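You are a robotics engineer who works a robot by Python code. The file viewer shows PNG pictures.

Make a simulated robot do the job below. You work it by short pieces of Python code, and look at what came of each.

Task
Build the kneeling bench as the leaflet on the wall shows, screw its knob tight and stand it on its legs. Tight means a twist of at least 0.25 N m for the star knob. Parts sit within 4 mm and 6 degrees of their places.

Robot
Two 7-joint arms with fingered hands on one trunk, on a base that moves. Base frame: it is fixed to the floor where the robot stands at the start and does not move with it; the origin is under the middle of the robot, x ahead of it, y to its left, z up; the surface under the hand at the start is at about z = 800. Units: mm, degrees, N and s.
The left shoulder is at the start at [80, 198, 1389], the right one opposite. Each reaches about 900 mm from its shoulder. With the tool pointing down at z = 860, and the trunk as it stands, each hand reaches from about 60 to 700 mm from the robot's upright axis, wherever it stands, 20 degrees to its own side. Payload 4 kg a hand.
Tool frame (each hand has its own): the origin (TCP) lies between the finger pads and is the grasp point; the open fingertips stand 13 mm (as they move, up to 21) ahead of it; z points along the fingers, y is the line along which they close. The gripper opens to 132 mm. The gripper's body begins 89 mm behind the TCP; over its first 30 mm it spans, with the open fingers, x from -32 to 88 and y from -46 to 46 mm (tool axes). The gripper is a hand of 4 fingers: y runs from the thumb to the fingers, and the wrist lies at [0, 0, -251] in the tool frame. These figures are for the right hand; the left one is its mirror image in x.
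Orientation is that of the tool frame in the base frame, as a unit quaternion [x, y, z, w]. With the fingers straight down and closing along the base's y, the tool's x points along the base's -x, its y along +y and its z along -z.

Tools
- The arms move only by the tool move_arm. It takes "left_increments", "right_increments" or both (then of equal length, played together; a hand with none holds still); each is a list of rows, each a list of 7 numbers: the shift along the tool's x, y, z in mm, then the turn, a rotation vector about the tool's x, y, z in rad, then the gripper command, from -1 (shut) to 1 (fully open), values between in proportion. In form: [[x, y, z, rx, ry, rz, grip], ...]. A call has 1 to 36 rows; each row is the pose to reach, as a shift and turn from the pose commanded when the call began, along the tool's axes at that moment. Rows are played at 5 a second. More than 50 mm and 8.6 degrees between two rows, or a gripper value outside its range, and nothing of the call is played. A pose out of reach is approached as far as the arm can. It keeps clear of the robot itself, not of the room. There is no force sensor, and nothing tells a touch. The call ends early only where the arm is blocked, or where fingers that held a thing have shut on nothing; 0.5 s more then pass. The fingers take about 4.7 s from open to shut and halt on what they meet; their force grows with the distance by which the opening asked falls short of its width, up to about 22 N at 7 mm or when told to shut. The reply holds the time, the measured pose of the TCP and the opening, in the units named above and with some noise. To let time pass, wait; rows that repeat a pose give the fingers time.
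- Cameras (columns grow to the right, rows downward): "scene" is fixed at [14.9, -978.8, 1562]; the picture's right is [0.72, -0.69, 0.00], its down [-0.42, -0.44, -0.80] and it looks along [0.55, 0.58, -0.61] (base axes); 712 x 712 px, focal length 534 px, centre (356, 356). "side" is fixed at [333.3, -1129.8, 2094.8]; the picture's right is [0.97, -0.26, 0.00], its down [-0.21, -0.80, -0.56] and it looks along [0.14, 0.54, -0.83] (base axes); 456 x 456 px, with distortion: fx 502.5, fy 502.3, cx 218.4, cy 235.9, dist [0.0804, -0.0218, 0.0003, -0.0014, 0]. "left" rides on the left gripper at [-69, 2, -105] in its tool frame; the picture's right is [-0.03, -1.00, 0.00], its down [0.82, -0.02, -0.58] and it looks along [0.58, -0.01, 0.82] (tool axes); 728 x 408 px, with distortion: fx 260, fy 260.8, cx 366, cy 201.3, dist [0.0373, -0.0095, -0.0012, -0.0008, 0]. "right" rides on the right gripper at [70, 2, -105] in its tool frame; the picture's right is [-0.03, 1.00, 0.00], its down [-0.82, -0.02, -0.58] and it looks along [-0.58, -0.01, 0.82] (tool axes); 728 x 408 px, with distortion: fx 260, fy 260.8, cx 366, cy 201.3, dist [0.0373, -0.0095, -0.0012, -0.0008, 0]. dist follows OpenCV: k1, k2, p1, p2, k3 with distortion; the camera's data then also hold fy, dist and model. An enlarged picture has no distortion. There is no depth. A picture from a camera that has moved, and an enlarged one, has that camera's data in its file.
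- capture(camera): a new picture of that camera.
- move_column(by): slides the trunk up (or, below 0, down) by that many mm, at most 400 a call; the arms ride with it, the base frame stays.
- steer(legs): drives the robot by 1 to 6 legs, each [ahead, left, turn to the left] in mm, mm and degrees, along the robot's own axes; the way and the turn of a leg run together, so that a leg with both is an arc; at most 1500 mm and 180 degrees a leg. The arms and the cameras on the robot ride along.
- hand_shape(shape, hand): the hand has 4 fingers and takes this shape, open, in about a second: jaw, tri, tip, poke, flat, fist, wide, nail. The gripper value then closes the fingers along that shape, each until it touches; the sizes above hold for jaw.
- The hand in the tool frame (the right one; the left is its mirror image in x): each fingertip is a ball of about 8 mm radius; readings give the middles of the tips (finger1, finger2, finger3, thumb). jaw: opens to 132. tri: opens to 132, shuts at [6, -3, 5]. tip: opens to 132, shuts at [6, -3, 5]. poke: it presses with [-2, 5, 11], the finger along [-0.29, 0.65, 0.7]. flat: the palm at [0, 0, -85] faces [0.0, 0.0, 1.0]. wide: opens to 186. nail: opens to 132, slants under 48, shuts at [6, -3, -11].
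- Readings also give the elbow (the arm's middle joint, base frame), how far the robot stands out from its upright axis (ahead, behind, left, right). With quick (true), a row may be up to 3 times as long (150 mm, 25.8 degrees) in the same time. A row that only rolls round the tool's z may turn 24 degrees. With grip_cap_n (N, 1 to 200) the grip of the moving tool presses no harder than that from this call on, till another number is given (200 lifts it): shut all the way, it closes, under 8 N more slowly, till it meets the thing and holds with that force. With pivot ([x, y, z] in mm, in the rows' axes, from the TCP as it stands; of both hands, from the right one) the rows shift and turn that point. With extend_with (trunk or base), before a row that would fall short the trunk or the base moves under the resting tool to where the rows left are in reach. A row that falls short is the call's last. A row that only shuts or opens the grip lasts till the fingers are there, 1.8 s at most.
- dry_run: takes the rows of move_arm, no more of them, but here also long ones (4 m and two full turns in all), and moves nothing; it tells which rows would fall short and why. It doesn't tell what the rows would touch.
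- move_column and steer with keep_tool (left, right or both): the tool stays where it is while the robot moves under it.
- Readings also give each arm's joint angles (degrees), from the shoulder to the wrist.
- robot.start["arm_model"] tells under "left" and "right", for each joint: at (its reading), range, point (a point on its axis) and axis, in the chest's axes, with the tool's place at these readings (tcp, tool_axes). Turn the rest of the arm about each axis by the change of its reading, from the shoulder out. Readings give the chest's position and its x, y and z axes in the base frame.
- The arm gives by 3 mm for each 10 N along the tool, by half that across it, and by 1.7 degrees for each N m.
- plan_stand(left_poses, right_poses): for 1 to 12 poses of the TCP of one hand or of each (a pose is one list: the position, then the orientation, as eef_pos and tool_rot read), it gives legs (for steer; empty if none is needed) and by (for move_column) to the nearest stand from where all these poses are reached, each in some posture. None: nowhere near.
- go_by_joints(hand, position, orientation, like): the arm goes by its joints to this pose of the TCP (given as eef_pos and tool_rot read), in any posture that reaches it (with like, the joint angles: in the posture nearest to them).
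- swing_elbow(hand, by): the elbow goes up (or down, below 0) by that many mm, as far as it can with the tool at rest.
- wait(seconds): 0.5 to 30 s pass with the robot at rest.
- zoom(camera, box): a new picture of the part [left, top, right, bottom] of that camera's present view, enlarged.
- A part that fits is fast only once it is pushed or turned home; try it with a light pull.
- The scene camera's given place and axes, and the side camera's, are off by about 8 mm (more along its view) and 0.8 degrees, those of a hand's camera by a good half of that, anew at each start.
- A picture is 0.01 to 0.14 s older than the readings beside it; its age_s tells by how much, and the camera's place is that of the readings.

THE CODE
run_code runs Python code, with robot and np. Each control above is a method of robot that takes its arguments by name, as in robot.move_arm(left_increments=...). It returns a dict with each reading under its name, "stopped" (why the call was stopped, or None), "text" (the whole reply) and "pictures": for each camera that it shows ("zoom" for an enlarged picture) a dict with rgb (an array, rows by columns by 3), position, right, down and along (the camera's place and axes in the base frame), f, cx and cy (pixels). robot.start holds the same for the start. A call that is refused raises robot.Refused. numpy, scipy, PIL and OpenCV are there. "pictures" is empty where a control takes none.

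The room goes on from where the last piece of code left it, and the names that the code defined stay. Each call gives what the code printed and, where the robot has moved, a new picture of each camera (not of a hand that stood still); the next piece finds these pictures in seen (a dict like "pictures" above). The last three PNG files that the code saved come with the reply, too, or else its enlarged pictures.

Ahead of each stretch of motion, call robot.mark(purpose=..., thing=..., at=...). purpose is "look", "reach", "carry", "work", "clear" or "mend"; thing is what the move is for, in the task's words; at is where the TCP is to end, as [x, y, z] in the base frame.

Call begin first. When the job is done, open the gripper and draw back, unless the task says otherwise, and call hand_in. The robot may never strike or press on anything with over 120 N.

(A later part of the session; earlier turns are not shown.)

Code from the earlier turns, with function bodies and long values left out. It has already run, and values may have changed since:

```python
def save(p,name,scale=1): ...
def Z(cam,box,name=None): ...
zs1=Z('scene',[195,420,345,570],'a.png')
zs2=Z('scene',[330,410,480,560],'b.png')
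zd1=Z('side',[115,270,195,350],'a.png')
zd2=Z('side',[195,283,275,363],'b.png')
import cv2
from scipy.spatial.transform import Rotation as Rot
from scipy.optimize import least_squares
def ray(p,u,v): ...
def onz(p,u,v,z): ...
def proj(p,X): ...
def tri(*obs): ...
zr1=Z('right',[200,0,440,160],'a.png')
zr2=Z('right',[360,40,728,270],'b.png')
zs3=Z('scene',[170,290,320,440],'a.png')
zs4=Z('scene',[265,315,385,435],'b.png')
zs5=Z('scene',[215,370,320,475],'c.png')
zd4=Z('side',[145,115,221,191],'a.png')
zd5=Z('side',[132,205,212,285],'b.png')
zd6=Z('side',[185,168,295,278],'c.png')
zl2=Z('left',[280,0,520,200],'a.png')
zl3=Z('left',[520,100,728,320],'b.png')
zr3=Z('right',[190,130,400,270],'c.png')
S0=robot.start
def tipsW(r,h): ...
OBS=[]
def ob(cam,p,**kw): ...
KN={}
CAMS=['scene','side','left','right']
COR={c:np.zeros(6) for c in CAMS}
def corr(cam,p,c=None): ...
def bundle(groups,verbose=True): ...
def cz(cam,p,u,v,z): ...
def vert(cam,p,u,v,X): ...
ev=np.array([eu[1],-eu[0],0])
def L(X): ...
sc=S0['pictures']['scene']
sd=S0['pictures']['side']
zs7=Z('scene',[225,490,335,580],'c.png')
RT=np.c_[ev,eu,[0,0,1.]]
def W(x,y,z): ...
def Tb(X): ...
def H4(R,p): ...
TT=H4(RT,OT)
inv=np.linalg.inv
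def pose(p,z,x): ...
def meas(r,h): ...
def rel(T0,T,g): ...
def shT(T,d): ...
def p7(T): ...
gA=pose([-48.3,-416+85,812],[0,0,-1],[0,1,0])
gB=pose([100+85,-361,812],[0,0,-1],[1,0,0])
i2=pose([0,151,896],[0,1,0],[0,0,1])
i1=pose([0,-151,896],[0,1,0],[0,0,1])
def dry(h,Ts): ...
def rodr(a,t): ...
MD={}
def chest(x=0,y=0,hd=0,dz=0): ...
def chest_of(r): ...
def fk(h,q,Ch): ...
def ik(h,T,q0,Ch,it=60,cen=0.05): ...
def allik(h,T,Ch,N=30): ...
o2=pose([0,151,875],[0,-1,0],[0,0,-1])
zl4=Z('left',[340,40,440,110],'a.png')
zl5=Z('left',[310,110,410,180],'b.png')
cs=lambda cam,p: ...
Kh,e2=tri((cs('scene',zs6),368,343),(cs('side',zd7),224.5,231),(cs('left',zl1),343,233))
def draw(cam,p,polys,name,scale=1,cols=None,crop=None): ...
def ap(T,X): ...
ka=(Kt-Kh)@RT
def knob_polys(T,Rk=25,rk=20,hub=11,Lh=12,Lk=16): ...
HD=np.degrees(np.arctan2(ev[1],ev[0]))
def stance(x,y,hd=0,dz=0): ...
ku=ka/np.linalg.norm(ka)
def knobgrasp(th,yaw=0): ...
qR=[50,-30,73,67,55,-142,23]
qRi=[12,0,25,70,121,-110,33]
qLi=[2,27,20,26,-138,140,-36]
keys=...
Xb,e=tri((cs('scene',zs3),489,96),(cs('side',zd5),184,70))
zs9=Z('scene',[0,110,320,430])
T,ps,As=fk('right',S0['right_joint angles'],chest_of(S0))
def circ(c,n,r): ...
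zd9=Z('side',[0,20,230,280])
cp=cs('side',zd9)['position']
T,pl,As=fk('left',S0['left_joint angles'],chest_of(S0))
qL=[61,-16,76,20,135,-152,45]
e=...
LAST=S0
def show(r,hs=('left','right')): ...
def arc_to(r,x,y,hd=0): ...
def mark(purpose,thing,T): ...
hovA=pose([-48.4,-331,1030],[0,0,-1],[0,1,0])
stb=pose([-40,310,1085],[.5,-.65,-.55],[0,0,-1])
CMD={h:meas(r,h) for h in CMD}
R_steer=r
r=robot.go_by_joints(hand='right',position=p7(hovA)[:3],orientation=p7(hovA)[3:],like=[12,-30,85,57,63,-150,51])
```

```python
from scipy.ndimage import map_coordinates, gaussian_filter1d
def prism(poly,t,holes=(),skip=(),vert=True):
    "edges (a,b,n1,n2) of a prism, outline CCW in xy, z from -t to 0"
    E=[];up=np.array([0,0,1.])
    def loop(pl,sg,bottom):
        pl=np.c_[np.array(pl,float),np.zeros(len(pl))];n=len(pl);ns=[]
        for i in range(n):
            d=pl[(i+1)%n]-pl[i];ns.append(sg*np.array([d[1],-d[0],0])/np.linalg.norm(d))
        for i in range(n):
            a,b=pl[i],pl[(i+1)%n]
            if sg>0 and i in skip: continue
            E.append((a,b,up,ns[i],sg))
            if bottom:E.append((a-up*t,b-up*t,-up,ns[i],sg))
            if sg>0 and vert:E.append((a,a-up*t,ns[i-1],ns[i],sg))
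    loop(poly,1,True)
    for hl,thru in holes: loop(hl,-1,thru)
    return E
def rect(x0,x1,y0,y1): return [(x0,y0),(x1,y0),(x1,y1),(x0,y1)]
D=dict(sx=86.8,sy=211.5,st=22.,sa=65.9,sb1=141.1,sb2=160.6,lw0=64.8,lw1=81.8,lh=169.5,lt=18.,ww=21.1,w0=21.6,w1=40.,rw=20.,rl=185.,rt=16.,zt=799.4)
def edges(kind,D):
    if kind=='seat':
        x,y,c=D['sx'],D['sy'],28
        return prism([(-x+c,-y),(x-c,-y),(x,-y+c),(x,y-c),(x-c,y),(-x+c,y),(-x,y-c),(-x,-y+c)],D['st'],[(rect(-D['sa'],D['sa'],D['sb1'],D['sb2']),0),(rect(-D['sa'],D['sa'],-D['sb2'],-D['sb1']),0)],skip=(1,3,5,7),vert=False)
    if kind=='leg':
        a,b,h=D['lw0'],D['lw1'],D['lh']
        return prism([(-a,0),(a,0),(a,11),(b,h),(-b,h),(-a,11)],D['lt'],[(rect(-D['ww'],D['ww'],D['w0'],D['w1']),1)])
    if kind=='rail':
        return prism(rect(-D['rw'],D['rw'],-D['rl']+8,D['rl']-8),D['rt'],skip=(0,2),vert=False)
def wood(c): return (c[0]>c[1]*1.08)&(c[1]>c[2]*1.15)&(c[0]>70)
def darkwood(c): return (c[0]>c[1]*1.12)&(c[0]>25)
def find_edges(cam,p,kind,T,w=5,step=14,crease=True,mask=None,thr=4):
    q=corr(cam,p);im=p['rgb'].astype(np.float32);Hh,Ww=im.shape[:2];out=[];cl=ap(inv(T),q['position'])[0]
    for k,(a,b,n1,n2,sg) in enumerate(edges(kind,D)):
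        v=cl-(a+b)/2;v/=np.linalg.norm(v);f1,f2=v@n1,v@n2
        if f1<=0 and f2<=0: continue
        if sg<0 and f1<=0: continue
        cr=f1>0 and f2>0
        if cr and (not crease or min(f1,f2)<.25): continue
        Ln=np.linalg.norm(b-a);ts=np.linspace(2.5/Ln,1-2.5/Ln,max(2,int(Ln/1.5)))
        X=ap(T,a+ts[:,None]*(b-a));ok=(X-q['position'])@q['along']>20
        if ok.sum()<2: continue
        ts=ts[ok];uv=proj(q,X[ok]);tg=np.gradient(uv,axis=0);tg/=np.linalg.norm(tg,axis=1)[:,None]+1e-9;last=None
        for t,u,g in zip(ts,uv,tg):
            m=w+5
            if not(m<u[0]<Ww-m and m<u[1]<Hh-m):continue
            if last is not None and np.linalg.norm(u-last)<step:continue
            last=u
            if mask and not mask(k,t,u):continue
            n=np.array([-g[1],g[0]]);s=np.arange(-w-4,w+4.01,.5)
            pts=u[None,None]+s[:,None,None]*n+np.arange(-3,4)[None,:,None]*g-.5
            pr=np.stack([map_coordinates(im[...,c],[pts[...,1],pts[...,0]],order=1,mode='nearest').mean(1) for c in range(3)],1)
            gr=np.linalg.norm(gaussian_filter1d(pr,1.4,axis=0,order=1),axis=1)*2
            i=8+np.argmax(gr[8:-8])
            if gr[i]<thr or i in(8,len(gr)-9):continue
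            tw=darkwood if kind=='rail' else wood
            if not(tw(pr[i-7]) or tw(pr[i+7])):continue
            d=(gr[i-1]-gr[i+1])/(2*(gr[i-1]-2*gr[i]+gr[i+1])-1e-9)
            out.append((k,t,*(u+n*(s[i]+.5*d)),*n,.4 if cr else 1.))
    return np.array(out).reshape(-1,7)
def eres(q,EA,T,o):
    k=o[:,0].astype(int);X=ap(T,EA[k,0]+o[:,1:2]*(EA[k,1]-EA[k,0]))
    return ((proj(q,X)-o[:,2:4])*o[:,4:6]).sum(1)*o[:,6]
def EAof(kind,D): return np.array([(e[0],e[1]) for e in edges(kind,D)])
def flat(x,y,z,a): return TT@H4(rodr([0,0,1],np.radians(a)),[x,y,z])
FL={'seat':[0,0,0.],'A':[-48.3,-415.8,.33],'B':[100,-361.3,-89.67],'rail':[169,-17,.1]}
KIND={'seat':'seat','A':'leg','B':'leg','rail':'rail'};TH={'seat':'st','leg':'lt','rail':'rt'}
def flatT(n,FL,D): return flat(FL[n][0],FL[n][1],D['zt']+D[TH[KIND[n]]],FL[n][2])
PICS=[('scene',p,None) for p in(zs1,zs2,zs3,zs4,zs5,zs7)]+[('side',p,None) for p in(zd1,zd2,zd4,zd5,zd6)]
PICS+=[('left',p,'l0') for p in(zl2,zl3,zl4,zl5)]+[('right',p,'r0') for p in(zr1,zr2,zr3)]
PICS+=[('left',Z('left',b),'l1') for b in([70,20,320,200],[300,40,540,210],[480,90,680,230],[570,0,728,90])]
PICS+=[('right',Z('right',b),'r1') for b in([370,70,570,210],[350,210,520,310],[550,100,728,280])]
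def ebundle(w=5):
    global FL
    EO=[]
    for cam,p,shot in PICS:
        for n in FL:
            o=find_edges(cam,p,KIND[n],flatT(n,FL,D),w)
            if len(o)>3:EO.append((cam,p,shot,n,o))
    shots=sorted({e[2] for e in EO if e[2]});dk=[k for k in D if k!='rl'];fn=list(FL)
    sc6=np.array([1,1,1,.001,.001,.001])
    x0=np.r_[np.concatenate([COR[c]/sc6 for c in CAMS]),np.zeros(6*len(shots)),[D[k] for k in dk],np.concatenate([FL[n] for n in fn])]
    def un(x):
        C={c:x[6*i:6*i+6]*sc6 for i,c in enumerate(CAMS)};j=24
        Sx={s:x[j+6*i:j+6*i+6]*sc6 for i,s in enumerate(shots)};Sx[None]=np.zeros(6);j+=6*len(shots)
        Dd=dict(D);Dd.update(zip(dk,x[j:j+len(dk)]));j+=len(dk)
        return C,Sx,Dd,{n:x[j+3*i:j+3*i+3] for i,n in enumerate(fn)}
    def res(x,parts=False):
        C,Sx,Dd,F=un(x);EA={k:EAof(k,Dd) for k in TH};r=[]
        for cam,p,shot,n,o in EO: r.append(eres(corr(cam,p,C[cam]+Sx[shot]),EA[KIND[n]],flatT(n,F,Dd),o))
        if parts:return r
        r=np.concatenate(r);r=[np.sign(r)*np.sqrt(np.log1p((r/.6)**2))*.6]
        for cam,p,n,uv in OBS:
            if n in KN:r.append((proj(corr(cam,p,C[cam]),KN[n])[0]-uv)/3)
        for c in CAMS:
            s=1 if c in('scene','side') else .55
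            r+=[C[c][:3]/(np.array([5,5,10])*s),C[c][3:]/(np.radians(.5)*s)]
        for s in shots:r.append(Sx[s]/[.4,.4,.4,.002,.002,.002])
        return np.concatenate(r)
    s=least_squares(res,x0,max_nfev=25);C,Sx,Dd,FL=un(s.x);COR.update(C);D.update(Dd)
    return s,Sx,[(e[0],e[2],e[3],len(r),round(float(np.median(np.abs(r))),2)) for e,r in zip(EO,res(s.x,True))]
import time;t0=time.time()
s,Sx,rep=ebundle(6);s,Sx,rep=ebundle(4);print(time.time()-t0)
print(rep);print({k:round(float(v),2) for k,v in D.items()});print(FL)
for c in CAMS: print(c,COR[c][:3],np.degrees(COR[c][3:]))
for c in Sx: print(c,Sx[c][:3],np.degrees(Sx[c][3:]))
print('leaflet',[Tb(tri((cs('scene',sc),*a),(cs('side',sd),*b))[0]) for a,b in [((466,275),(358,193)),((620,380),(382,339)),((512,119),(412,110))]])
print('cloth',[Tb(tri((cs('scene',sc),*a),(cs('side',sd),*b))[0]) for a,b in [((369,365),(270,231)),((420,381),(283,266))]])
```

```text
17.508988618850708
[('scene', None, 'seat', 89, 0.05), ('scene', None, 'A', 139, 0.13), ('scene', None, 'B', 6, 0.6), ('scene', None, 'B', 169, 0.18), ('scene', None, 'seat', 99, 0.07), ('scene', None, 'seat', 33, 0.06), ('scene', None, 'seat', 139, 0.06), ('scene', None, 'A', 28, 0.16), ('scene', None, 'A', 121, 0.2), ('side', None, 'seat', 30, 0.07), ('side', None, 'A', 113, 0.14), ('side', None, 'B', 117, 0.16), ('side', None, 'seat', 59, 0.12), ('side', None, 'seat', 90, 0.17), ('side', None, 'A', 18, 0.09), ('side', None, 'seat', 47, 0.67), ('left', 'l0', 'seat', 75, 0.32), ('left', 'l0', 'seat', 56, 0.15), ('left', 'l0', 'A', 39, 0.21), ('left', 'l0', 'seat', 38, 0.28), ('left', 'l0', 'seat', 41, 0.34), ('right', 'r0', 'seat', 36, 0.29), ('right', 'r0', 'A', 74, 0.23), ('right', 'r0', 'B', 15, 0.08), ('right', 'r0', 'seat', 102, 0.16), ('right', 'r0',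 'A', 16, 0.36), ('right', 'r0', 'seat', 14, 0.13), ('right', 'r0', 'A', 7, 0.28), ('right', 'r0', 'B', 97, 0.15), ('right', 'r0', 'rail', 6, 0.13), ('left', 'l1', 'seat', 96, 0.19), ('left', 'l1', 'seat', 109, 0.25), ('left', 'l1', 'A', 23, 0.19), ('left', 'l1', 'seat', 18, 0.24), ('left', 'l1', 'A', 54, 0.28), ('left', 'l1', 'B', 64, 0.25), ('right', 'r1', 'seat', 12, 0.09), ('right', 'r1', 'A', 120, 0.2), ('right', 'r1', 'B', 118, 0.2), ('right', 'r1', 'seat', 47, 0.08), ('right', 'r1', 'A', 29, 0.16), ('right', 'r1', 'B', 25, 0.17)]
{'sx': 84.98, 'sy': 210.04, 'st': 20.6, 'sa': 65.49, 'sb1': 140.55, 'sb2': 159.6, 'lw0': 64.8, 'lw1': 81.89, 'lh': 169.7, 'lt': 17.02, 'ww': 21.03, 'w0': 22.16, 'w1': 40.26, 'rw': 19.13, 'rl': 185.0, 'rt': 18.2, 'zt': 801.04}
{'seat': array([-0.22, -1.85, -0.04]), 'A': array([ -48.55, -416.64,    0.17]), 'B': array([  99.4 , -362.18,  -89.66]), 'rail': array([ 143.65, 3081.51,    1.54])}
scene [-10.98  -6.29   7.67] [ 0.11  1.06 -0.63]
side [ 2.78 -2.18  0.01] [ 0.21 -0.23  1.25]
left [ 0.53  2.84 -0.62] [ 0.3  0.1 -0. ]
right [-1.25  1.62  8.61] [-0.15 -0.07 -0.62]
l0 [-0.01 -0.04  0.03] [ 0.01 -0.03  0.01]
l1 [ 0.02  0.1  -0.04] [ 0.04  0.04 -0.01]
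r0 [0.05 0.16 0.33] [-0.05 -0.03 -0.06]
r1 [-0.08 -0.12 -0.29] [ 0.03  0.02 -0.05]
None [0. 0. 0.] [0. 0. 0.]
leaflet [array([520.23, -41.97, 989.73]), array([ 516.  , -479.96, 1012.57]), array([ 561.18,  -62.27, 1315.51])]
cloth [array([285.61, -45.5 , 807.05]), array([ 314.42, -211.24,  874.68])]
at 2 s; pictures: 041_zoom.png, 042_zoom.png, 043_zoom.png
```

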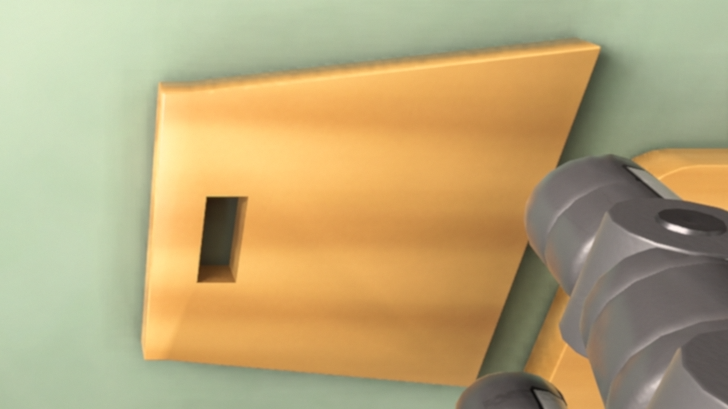

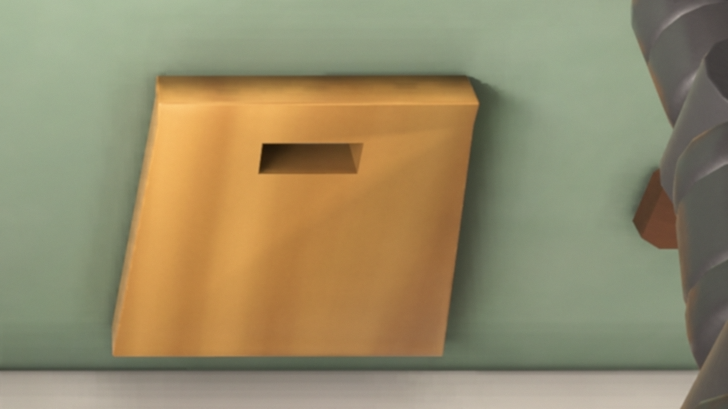

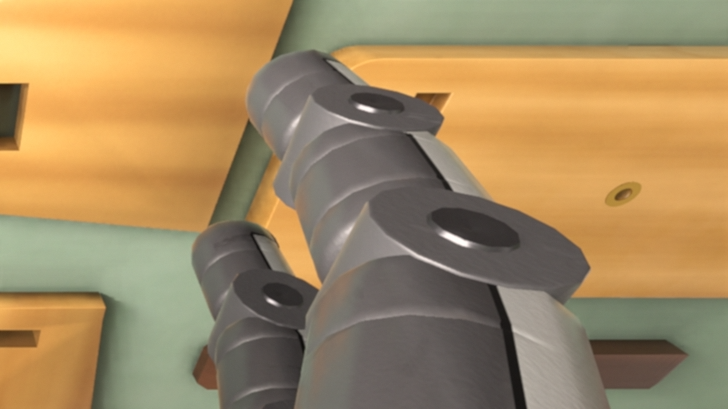

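```python
D.update(sx=85.,sy=210.,st=21.6,sa=65.5,sb1=140.55,sb2=159.55,lw0=64.9,lw1=81.9,lh=169.8,lt=18.,ww=21.,w0=22.15,w1=40.25,rw=20.,rt=16.,zt=800.05); ZT=800.
FL['rail']=np.array([169,-19,.1])
def ease(u,a=.25):
    u=np.asarray(u,float);v=1/(1-a)
    return np.where(u<a,v*u*u/(2*a),np.where(u>1-a,1-v*(1-u)**2/(2*a),v*(u-a/2)))
def dist(A,B): return np.linalg.norm(A[:3,3]-B[:3,3]),np.degrees(Rot.from_matrix(A[:3,:3].T@B[:3,:3]).magnitude())
def lerp(A,B,u):
    return H4(A[:3,:3]@Rot.from_rotvec(u*Rot.from_matrix(A[:3,:3].T@B[:3,:3]).as_rotvec()).as_matrix(),A[:3,3]+u*(B[:3,3]-A[:3,3]))
def blend(Ts,rad=.35,n=12):
    "polyline of poses with rounded corners; rad: share of the neighbouring legs (number or list of pairs)"
    out=[Ts[0]]
    for i in range(1,len(Ts)-1):
        r0,r1=rad[i-1] if isinstance(rad,list) else (rad,rad)
        a=lerp(Ts[i],Ts[i-1],r0);b=lerp(Ts[i],Ts[i+1],r1)
        out+=[lerp(lerp(a,Ts[i],u),lerp(Ts[i],b,u),u) for u in np.linspace(0,1,n)]
    return out+[Ts[-1]]
def sample(path,vmm=35,vdeg=7.5,n=None,a=None):
    c=np.r_[0,np.cumsum([max(d/vmm,g/vdeg)+1e-9 for d,g in(dist(A,B) for A,B in zip(path,path[1:]))])]
    if n is None:n=int(np.ceil(c[-1]+min(2.5,c[-1]*.6)))
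    if a is None:a=min(.45,max(1e-3,min(2.5/n if n>c[-1]+4 else 1,1-c[-1]/n)))
    out=[]
    for s in ease(np.arange(1,n+1)/n,a)*c[-1]:
        i=min(np.searchsorted(c,s,'right')-1,len(path)-2);out.append(lerp(path[i],path[i+1],min(1,(s-c[i])/(c[i+1]-c[i]))))
    return out
GR={'left':1.,'right':1.}
def rows_of(h,Ts,g):
    if g is None:g=GR[h]
    g=np.broadcast_to(g,len(Ts));return [rel(CMD[h],T,gg) for T,gg in zip(Ts,g)]
def go(left=None,right=None,gl=None,gr=None,dry=False,quiet=False,**kw):
    global LAST
    a={}
    if left is not None:a['left_increments']=rows_of('left',left,gl)
    if right is not None:a['right_increments']=rows_of('right',right,gr)
    if dry:
        t=robot.dry_run(**a)['text'];return ' | '.join(l for l in t.split('\n') if 'fingertips' not in l)
    r=robot.move_arm(**a,**kw);LAST=r
    for h,Ts in(('left',left),('right',right)):
        if Ts is not None:
            GR[h]=a[h+'_increments'][-1][6];CMD[h]=meas(r,h) if r['stopped'] else Ts[-1]
    if not quiet or r['stopped']:show(r,[k.split('_')[0] for k in a])
    if r['stopped']:print(r['text'])
    return r
def jpath(h,q0,q1,Ch,T0,T1,n=60):
    q0=np.array(q0,float);q1=np.array(q1,float);E0=inv(fk(h,q0,Ch)[0])@T0;E1=inv(fk(h,q1,Ch)[0])@T1
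    return [fk(h,q0+u*(q1-q0),Ch)[0]@lerp(E0,E1,u) for u in np.linspace(0,1,n)]
LAST=R_steer;Ch=chest_of(LAST)
q1,e=ik('left',stb,[55,0,50,60,115,-140,58],Ch);print(q1,e)
pl=sample(jpath('left',LAST['left_joint angles'],q1,Ch,CMD['left'],stb),46,8.3);print(len(pl))
for T in pl[::3]:print(Tb(T[:3,3]).round(),T[:3,2]@RT,T[:3,0]@RT)
tst=pose([0,200,950],[0,0,-1],[-.5,.8,0])
if len(pl)<=35:print(go(left=pl,dry=True));print(go(left=pl+[tst],dry=True))
```

```text
[  53.66  -15.51   67.2    59.09  127.15 -154.62   74.79] 1.8876517932087077e-05
32
[  55.  -61. 1008.] [ 0.01  0.02 -1.  ] [-1.   -0.03 -0.01]
[ 115.   35. 1016.] [ 0.21  0.23 -0.95] [-0.96 -0.14 -0.24]
[ 183.  148. 1056.] [ 0.44  0.45 -0.78] [-0.81 -0.19 -0.56]
[ 237.  248. 1128.] [ 0.65  0.59 -0.48] [-0.52 -0.12 -0.85]
[ 267.  315. 1219.] [ 0.8  0.6 -0.1] [-0.14  0.02 -0.99]
[ 266.  337. 1307.] [0.87 0.42 0.27] [ 0.24  0.12 -0.96]
[ 236.  314. 1358.] [0.87 0.06 0.49] [ 0.48  0.11 -0.87]
[ 182.  272. 1344.] [ 0.82 -0.36  0.45] [ 0.49  0.05 -0.87]
[ 113.  248. 1270.] [ 0.74 -0.65  0.16] [ 0.29  0.09 -0.95]
[  35.  264. 1169.] [ 0.63 -0.74 -0.23] [-0.04  0.27 -0.96]
[ -35.  306. 1090.] [ 0.52 -0.67 -0.54] [-0.32  0.43 -0.84]
every row is in reach
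every row is in reach
at 2 s; pictures: scene, side
```

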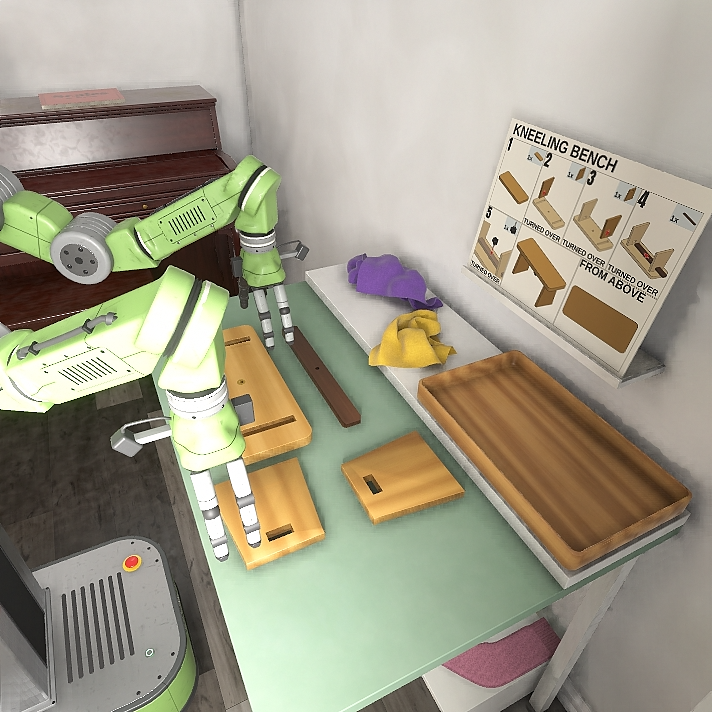

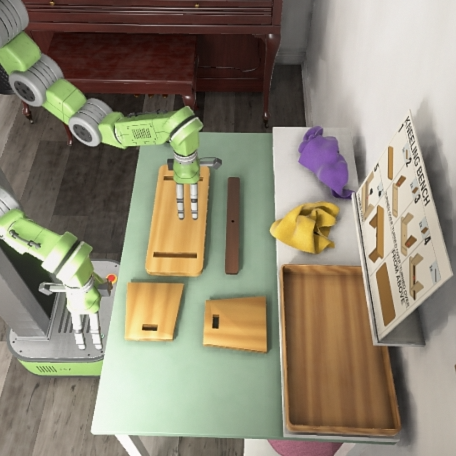

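```python
def optpath(h,q0,q1,Ch,T0,T1,extra=None,n=22,wq=.03):
    q0=np.array(q0,float);q1=np.array(q1,float);rg=MD[h][3]
    def Q(x,u): return q0+u*(q1-q0)+np.sin(np.pi*u)*x[:7]+np.sin(2*np.pi*u)*x[7:14]+np.sin(3*np.pi*u)*x[14:]
    def res(x):
        qs=np.array([Q(x,u) for u in np.linspace(0,1,n)]);F=[fk(h,q,Ch) for q in qs];r=[]
        for (A,_,_),(B,_,_) in zip(F,F[1:]):
            r+=[(B[:3,3]-A[:3,3])/30,cv2.Rodrigues(A[:3,:3].T@B[:3,:3])[0].ravel()*57.3/8]
        r.append(np.diff(qs,axis=0).ravel()*wq*np.tile([1,2,2,2,1.5,1,1],n-1))
        r.append(np.maximum(0,rg[:,0]+8-qs[2:-2]).ravel()*.3);r.append(np.maximum(0,qs[2:-2]-rg[:,1]+8).ravel()*.3)
        if extra:
            for i,(T,ps,_) in enumerate(F[1:-1]):r.append(np.atleast_1d(extra(T,ps,(i+1)/(n-1))))
        return np.concatenate(r)
    x=least_squares(res,np.zeros(21),max_nfev=30).x
    E0=inv(fk(h,q0,Ch)[0])@T0;E1=inv(fk(h,q1,Ch)[0])@T1;us=np.linspace(0,1,80)
    return [fk(h,Q(x,u),Ch)[0]@lerp(E0,E1,u) for u in us],np.array([Q(x,u) for u in us])
stb=pose([-30,320,1075],[.6,-.62,-.5],[0,0,-1])
q1,e=ik('left',stb,LAST['left_joint angles'][:4]+[115,-140,58] if isinstance(LAST['left_joint angles'],list) else np.r_[LAST['left_joint angles'][:4],115,-140,58],Ch);print(q1,e)
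pp,qs=optpath('left',LAST['left_joint angles'],q1,Ch,CMD['left'],stb,lambda T,ps,u:max(0,970-T[2,3])/10)
pl=sample(pp,42,8);print(len(pl))
for T,q in zip(pp[::8],qs[::8]):print(Tb(T[:3,3]).round(),T[:3,2]@RT,q.round())
print(go(left=pl,dry=True));print(go(left=pl+[tst],dry=True))
print(go(left=sample([CMD['left'],stb]),dry=True))
```

```text
[  55.38   -6.58   42.12   79.25  125.43 -147.1    76.16] 1.4152725619878055e-05
20
[  50.  -69. 1008.] [-0.  0. -1.] [ -26.   21.   29.   68.  107.  163. -137.]
[ 48. -36. 998.] [ 0.28  0.09 -0.96] [ -29.    5.   35.   81.  115.  138. -120.]
[ 48. -11. 994.] [ 0.54  0.13 -0.83] [ -32.  -12.   40.   89.  121.  112. -102.]
[ 47.  21. 981.] [ 0.75  0.15 -0.65] [-33. -27.  43.  92. 123.  83. -81.]
[ 45.  64. 971.] [ 0.9   0.12 -0.43] [-27. -40.  43.  90. 120.  51. -59.]
[ 36. 102. 975.] [ 0.97  0.   -0.23] [-13. -48.  43.  87. 113.  16. -37.]
[ 25. 134. 988.] [ 0.98 -0.15 -0.12] [  8. -49.  43.  86. 105. -21. -15.]
[  18.  181. 1002.] [ 0.95 -0.29 -0.13] [ 30. -45.  43.  86. 100. -56.   6.]
[   0.  238. 1020.] [ 0.88 -0.43 -0.22] [ 47. -34.  43.  86. 103. -90.  29.]
[ -21.  282. 1047.] [ 0.74 -0.57 -0.35] [  54.  -20.   43.   83.  113. -121.   54.]
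left hand would fall short: row 13, 14, 15, 16, 17, 18, 19, 20 (row 13: the arm would meet the robot's body; short by 16.0 mm and 4.0 degrees; another posture of the arm reaches the last pose; with extend_with the robot looks for a place from which the rows are in reach)
left hand would fall short: row 13, 14, 15, 16, 17, 18, 19, 20, 21 (row 13: the arm would meet the robot's body; short by 16.0 mm and 4.0 degrees; another posture of the arm reaches the last pose; with extend_with the robot looks for a place from which the rows are in reach)
left hand would fall short: row 9, 10, 11, 12, 13, 14 (row 9: joint 5, 7 at its end (1 is at the shoulder); short by 22.0 mm and 4.0 degrees; another posture of the arm reaches the last pose; with extend_with the robot looks for a place from which the rows are in reach)
at 2 s; pictures: scene, side
```

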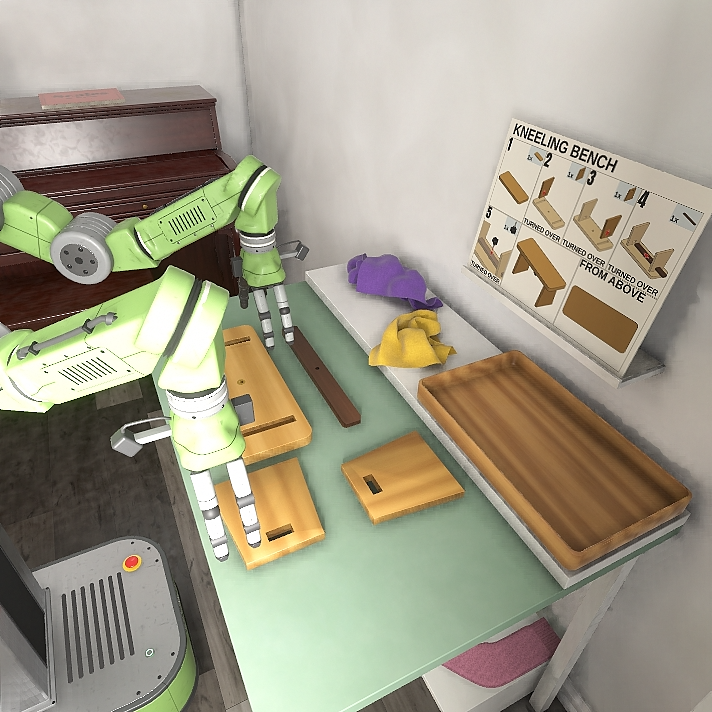

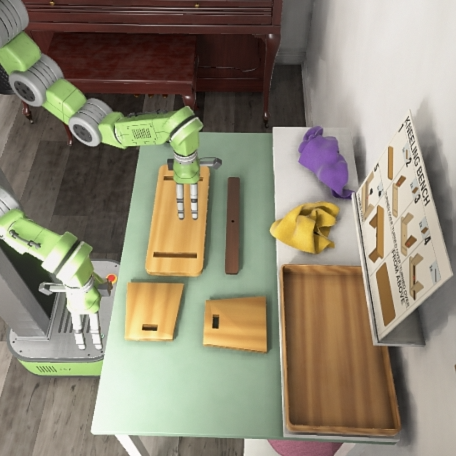

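```python
def elb(ps,lim=40):
    d=ps[5]-ps[1];d[2]=0;d/=np.linalg.norm(d);return max(0,-(ps[2]-ps[1])@d-lim)/8
pp,qs=optpath('left',LAST['left_joint angles'],q1,Ch,CMD['left'],stb,lambda T,ps,u:[max(0,970-T[2,3])/10,elb(ps)])
pl=sample(pp,42,8);print(len(pl))
for T,q in zip(pp[::8],qs[::8]):print(Tb(T[:3,3]).round(),T[:3,2]@RT,q.round())
print(go(left=pl,dry=True));print(go(left=pl+[tst],dry=True))
HG=88
def leggrasp(n,z):
    T=flatT(n,FL,D);p=ap(T,[0,HG,0])[0];p[2]=z
    return pose(Tb(p),[0,0,-1],T[:3,1]@RT)
hovA=leggrasp('A',1010)
pr=sample([CMD['right'],hovA],n=len(pl))
print(go(left=pl,right=pr,dry=True))
print(go(right=pr+[leggrasp('A',960)],dry=True))
```

```text
22
[  50.  -69. 1008.] [-0.  0. -1.] [ -26.   21.   29.   68.  107.  163. -137.]
[ 65. -35. 996.] [ 0.3   0.1  -0.95] [ -29.    8.   31.   80.  116.  135. -118.]
[ 89. -10. 993.] [ 0.59  0.14 -0.8 ] [-30.  -3.  30.  89. 123. 106. -99.]
[114.  23. 982.] [ 0.8   0.15 -0.57] [-28.  -9.  24.  93. 125.  75. -79.]
[129.  66. 972.] [ 0.94  0.11 -0.32] [-21. -13.  15.  93. 122.  41. -57.]
[128. 105. 973.] [ 0.99 -0.03 -0.11] [ -7. -14.   9.  91. 115.   6. -34.]
[114. 144. 982.] [ 0.97 -0.23 -0.02] [ 11. -14.   8.  90. 108. -30. -11.]
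[ 87. 196. 998.] [ 0.91 -0.4  -0.07] [ 30. -14.  14.  88. 103. -64.  13.]
[  46.  251. 1021.] [ 0.83 -0.52 -0.2 ] [ 44. -12.  23.  87. 105. -95.  35.]
[   1.  289. 1050.] [ 0.71 -0.61 -0.35] [  52.  -10.   33.   83.  114. -123.   57.]
every row is in reach
every row is in reach
every row is in reach
every row is in reach
at 2 s; pictures: scene, side
```

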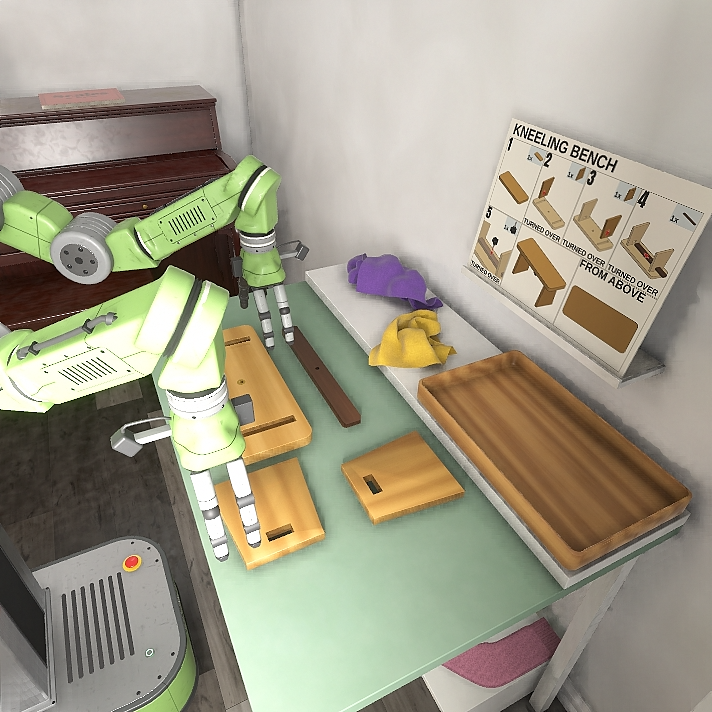

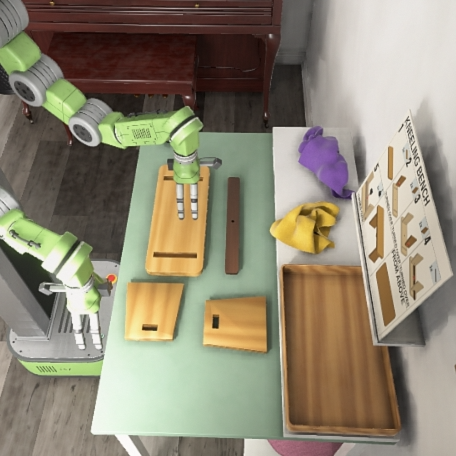

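```python
mark('reach','first leg',leggrasp('A',812))
r=robot.hand_shape(shape='wide',hand='right');print(r['right_fingertips'],r['right_gripper_width'])
r=go(left=pl,right=pr,gr=.8);print(r['right_fingertips'])
if not r['stopped']:
    z0=r['chest position'][2]
    r=robot.move_column(by=-140);LAST=r
    for h in CMD:CMD[h]=shT(CMD[h],[0,0,-140])
    show(r)
    Z('scene',[200,360,380,560],'a.png');Z('side',[100,230,220,350],'b.png')
```

```text
[[17.8, 101.6, -11.6], [-18.0, 101.6, -11.4], [-18.8, -101.3, -11.2], [17.0, -100.9, -14.4]] 185.2
t 8.5 stopped None base [-16.2, -70.5, -17.0] chest z 1387.8
  left [ -30.56  321.5  1076.1 ] err tool [-0.22  0.64 -1.82] [-0.05 -0.11 -0.02] w 131.7 q [  55.  -12.   52.   72.  123. -144.   72.]
  right [ -50.28 -325.73 1011.7 ] err tool [ 2.91 -1.46 -1.7 ] [-0.12 -0.23  0.01] w 167.3 q [ 14. -28.  74.  73. 104. 165.  92.]
[[17.2, 91.1, -6.3], [-18.2, 91.4, -5.8], [-18.2, -90.4, -5.6], [18.1, -91.7, -6.2]]
t 10.8 stopped None base [-16.2, -70.5, -17.1] chest z 1250.6
  left [-31.35 321.34 936.2 ] err tool [-0.08 -0.04 -2.25] [-0.1  -0.2   0.01] w 131.7 q [  55.  -11.   50.   73.  123. -144.   72.]
  right [ -51.68 -326.29  871.3 ] err tool [ 2.35 -2.85 -1.3 ] [-0.05 -0.32  0.01] w 167.3 q [ 14. -28.  73.  73. 106. 164.  93.]
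at 11 s; pictures: scene, right, left, side, a.png, b.png
```

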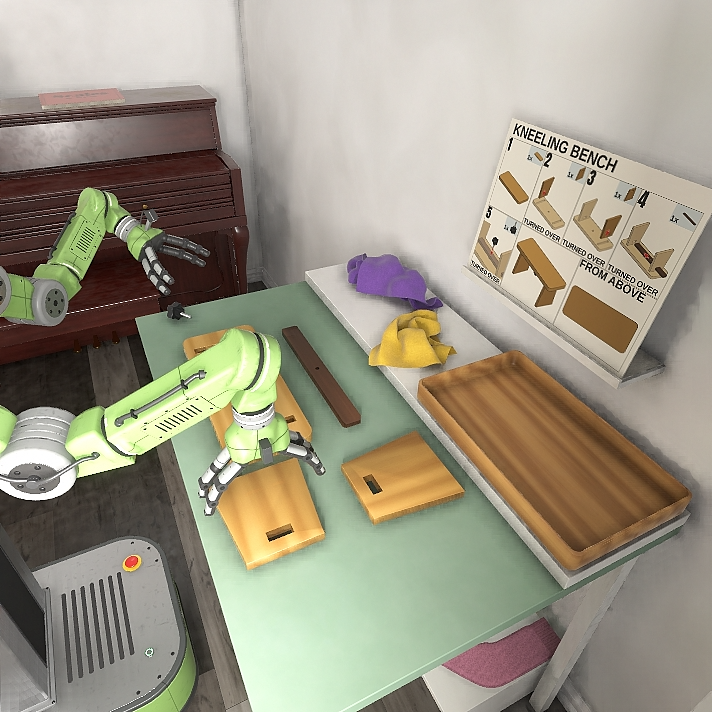

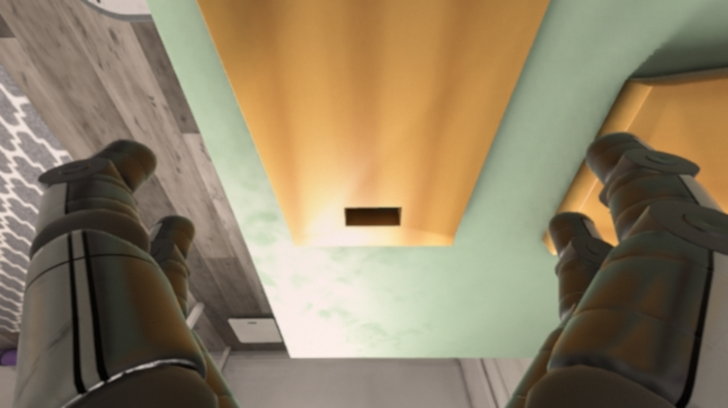

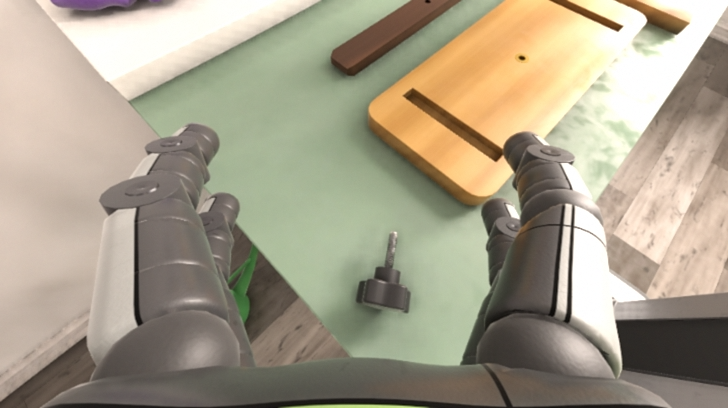

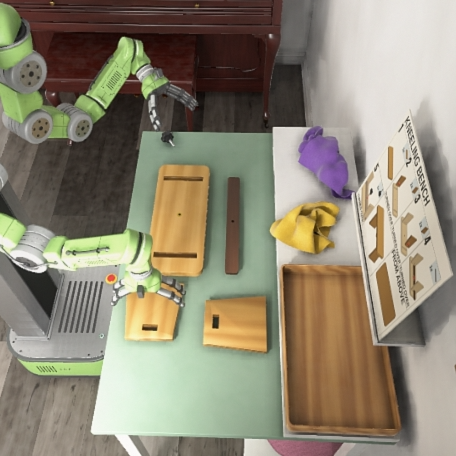

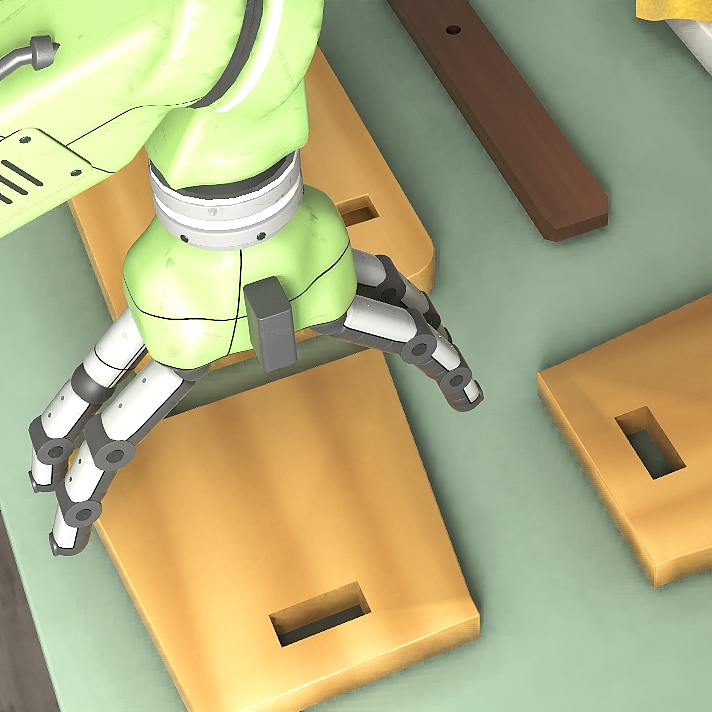

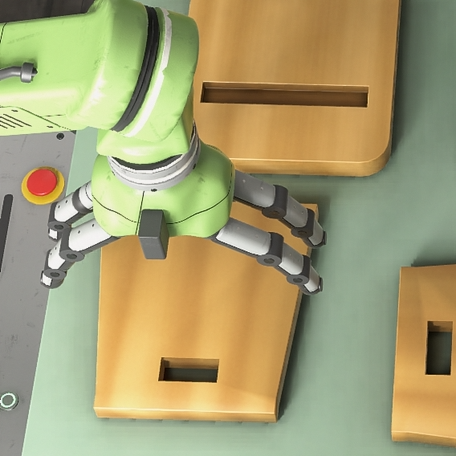

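```python
za=Z('scene',[200,360,380,560]);zb=Z('side',[100,230,220,350])
def avgpose(h,n=4):
    Ms=[meas(robot.capture(camera='side'),h) for _ in range(n)]
    return H4(Rot.from_matrix([M[:3,:3] for M in Ms]).mean().as_matrix(),np.mean([M[:3,3] for M in Ms],0)),Ms
r=robot.capture(camera='right');print(r.keys())
M=meas(LAST,'right')
for a,b in [((456,381),(303,277)),((419,349),(270,262)),((82,517),(53,270)),((116,458),(67,257))]:
    X,e=tri((cs('scene',za),*a),(cs('side',zb),*b));print(ap(inv(M),X),e)
try:
    Ma,Ms=avgpose('right',6);print(np.array([Tb(m[:3,3]) for m in Ms]))
except Exception as ex:print(ex)
PICS+=[('right',Z('right',b),'r2') for b in([180,0,560,260],[520,50,728,270])]
PICS+=[('left',Z('left',b),'l2') for b in([350,60,560,215],[420,0,700,120],[320,0,470,85])]
print([p[1]['position'] for p in PICS[-5:]])
rl=FL.pop('rail')
D0=dict(D)
s,Sx,rep=ebundle(7);s,Sx,rep=ebundle(4)
print(rep[-10:]);print({k:round(float(v),2) for k,v in D.items()});print(FL)
for c in CAMS: print(c,COR[c][:3],np.degrees(COR[c][3:]))
for c in Sx: print(c,Sx[c][:3],np.degrees(Sx[c][3:]))
zk=Z('left',[330,220,440,325],'a.png')
```

```text
dict_keys(['stopped', 'text', 'taken', 'pictures'])
[[-19.17  87.76 -19.92]] [0.0, 0.0]
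[[-26.97  68.51 -57.52]] [0.7, 0.7]
[[-22.67 -86.   -24.08]] [1.7, 1.7]
[[-31.44 -68.17 -62.28]] [1.1, 1.1]
'right_tool_rot'
[array([ 330.3, -400.1,  977.7]), array([ 330.3, -400.1,  977.7]), array([ 505.8,  195. , 1051.6]), array([ 505.8,  195. , 1051.6]), array([ 505.8,  195. , 1051.6])]
[('right', 'r1', 'A', 28, 0.16), ('right', 'r1', 'B', 25, 0.21), ('right', 'r2', 'A', 70, 0.21), ('right', 'r2', 'B', 18, 0.16), ('right', 'r2', 'A', 41, 0.17), ('right', 'r2', 'B', 30, 0.28), ('left', 'l2', 'seat', 102, 0.33), ('left', 'l2', 'seat', 99, 0.21), ('left', 'l2', 'A', 19, 0.11), ('left', 'l2', 'seat', 28, 0.12)]
{'sx': 84.79, 'sy': 209.62, 'st': 20.66, 'sa': 65.35, 'sb1': 140.26, 'sb2': 159.34, 'lw0': 64.68, 'lw1': 81.71, 'lh': 169.35, 'lt': 17.01, 'ww': 20.98, 'w0': 22.1, 'w1': 40.01, 'rw': -121412046.75, 'rl': 185.0, 'rt': 265552551.42, 'zt': 802.25}
{'seat': array([-0.26, -3.  , -0.12]), 'A': array([ -49.08, -416.89,    0.09]), 'B': array([  98.68, -362.72,  -89.75])}
scene [-12.22  -6.13   8.14] [ 0.12  1.12 -0.58]
side [ 1.16 -1.62  1.49] [ 0.23 -0.19  1.32]
left [ 1.9   3.62 -0.79] [0.31 0.07 0.06]
right [-1.42  1.35  8.21] [-0.15 -0.12 -0.53]
l0 [ 0.04 -0.04  0.05] [ 0.   -0.03  0.02]
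l1 [-0.1   0.07 -0.14] [ 0.04  0.02 -0.01]
l2 [0.1  0.05 0.08] [0.01 0.02 0.  ]
r0 [-0.18  0.33  0.08] [-0.07 -0.03 -0.08]
r1 [ 0.02  0.05 -0.39] [ 0.01  0.04 -0.06]
r2 [ 0.13 -0.35  0.35] [ 0.03 -0.04  0.05]
None [0. 0. 0.] [0. 0. 0.]
at 11 s; pictures: a.png
```

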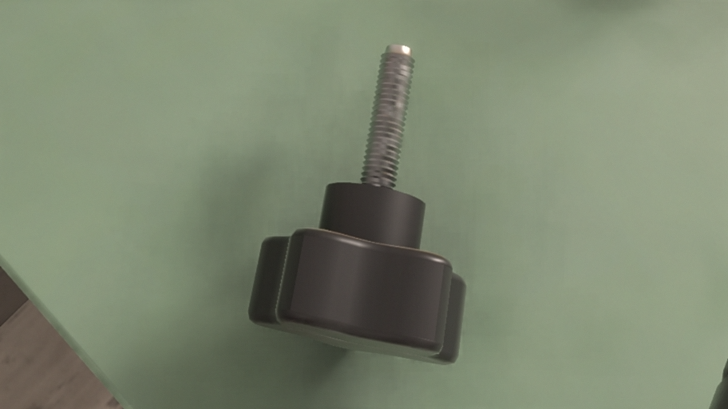

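```python
D.update(D0);D['zt']=800.8
CMD['right']=meas(LAST,'right')
g=leggrasp('A',810.8)
r=go(right=sample([CMD['right'],g],22));print(Tb(tipsW(r,'right')))
if not r['stopped'] and dist(meas(r,'right'),g)[0]<3.5:
    r=go(right=[g,g],gr=-1);print(np.array(r['right_fingertips']));print(Tb(tipsW(r,'right')))
Z('scene',[195,430,345,580],'a.png');Z('right',[0,60,240,280],'b.png');Z('right',[490,60,728,280],'c.png');
```

```text
t 12.2 stopped None base [-16.2, -70.5, -17.1] chest z 1248.4
  right [ -48.23 -326.85  810.8 ] err tool [2.04 0.99 0.  ] [-0.13  0.19 -0.24] w 167.3 q [ 14. -24.  60.  77. 121. 147. 107.]
[[  42.75 -309.15  817.37]
 [  43.26 -344.55  816.76]
 [-138.54 -345.58  816.13]
 [-140.05 -309.29  816.84]]
t 14.0 stopped None base [-16.2, -70.6, -17.0] chest z 1248.5
  right [ -49.66 -327.31  811.7 ] err tool [ 1.57 -0.44 -0.9 ] [-0.2   0.28 -0.24] w 145.2 q [ 14. -24.  60.  77. 121. 147. 107.]
[[ 18.4  81.7   1.8]
 [-18.   77.6   3.3]
 [-17.6 -77.1   3.1]
 [ 17.5 -80.5   0.6]]
[[  31.94 -308.44  810.28]
 [  28.06 -344.86  808.59]
 [-126.64 -345.34  808.24]
 [-130.25 -310.27  810.9 ]]
at 14 s; pictures: scene, right, side, a.png, b.png, c.png
```

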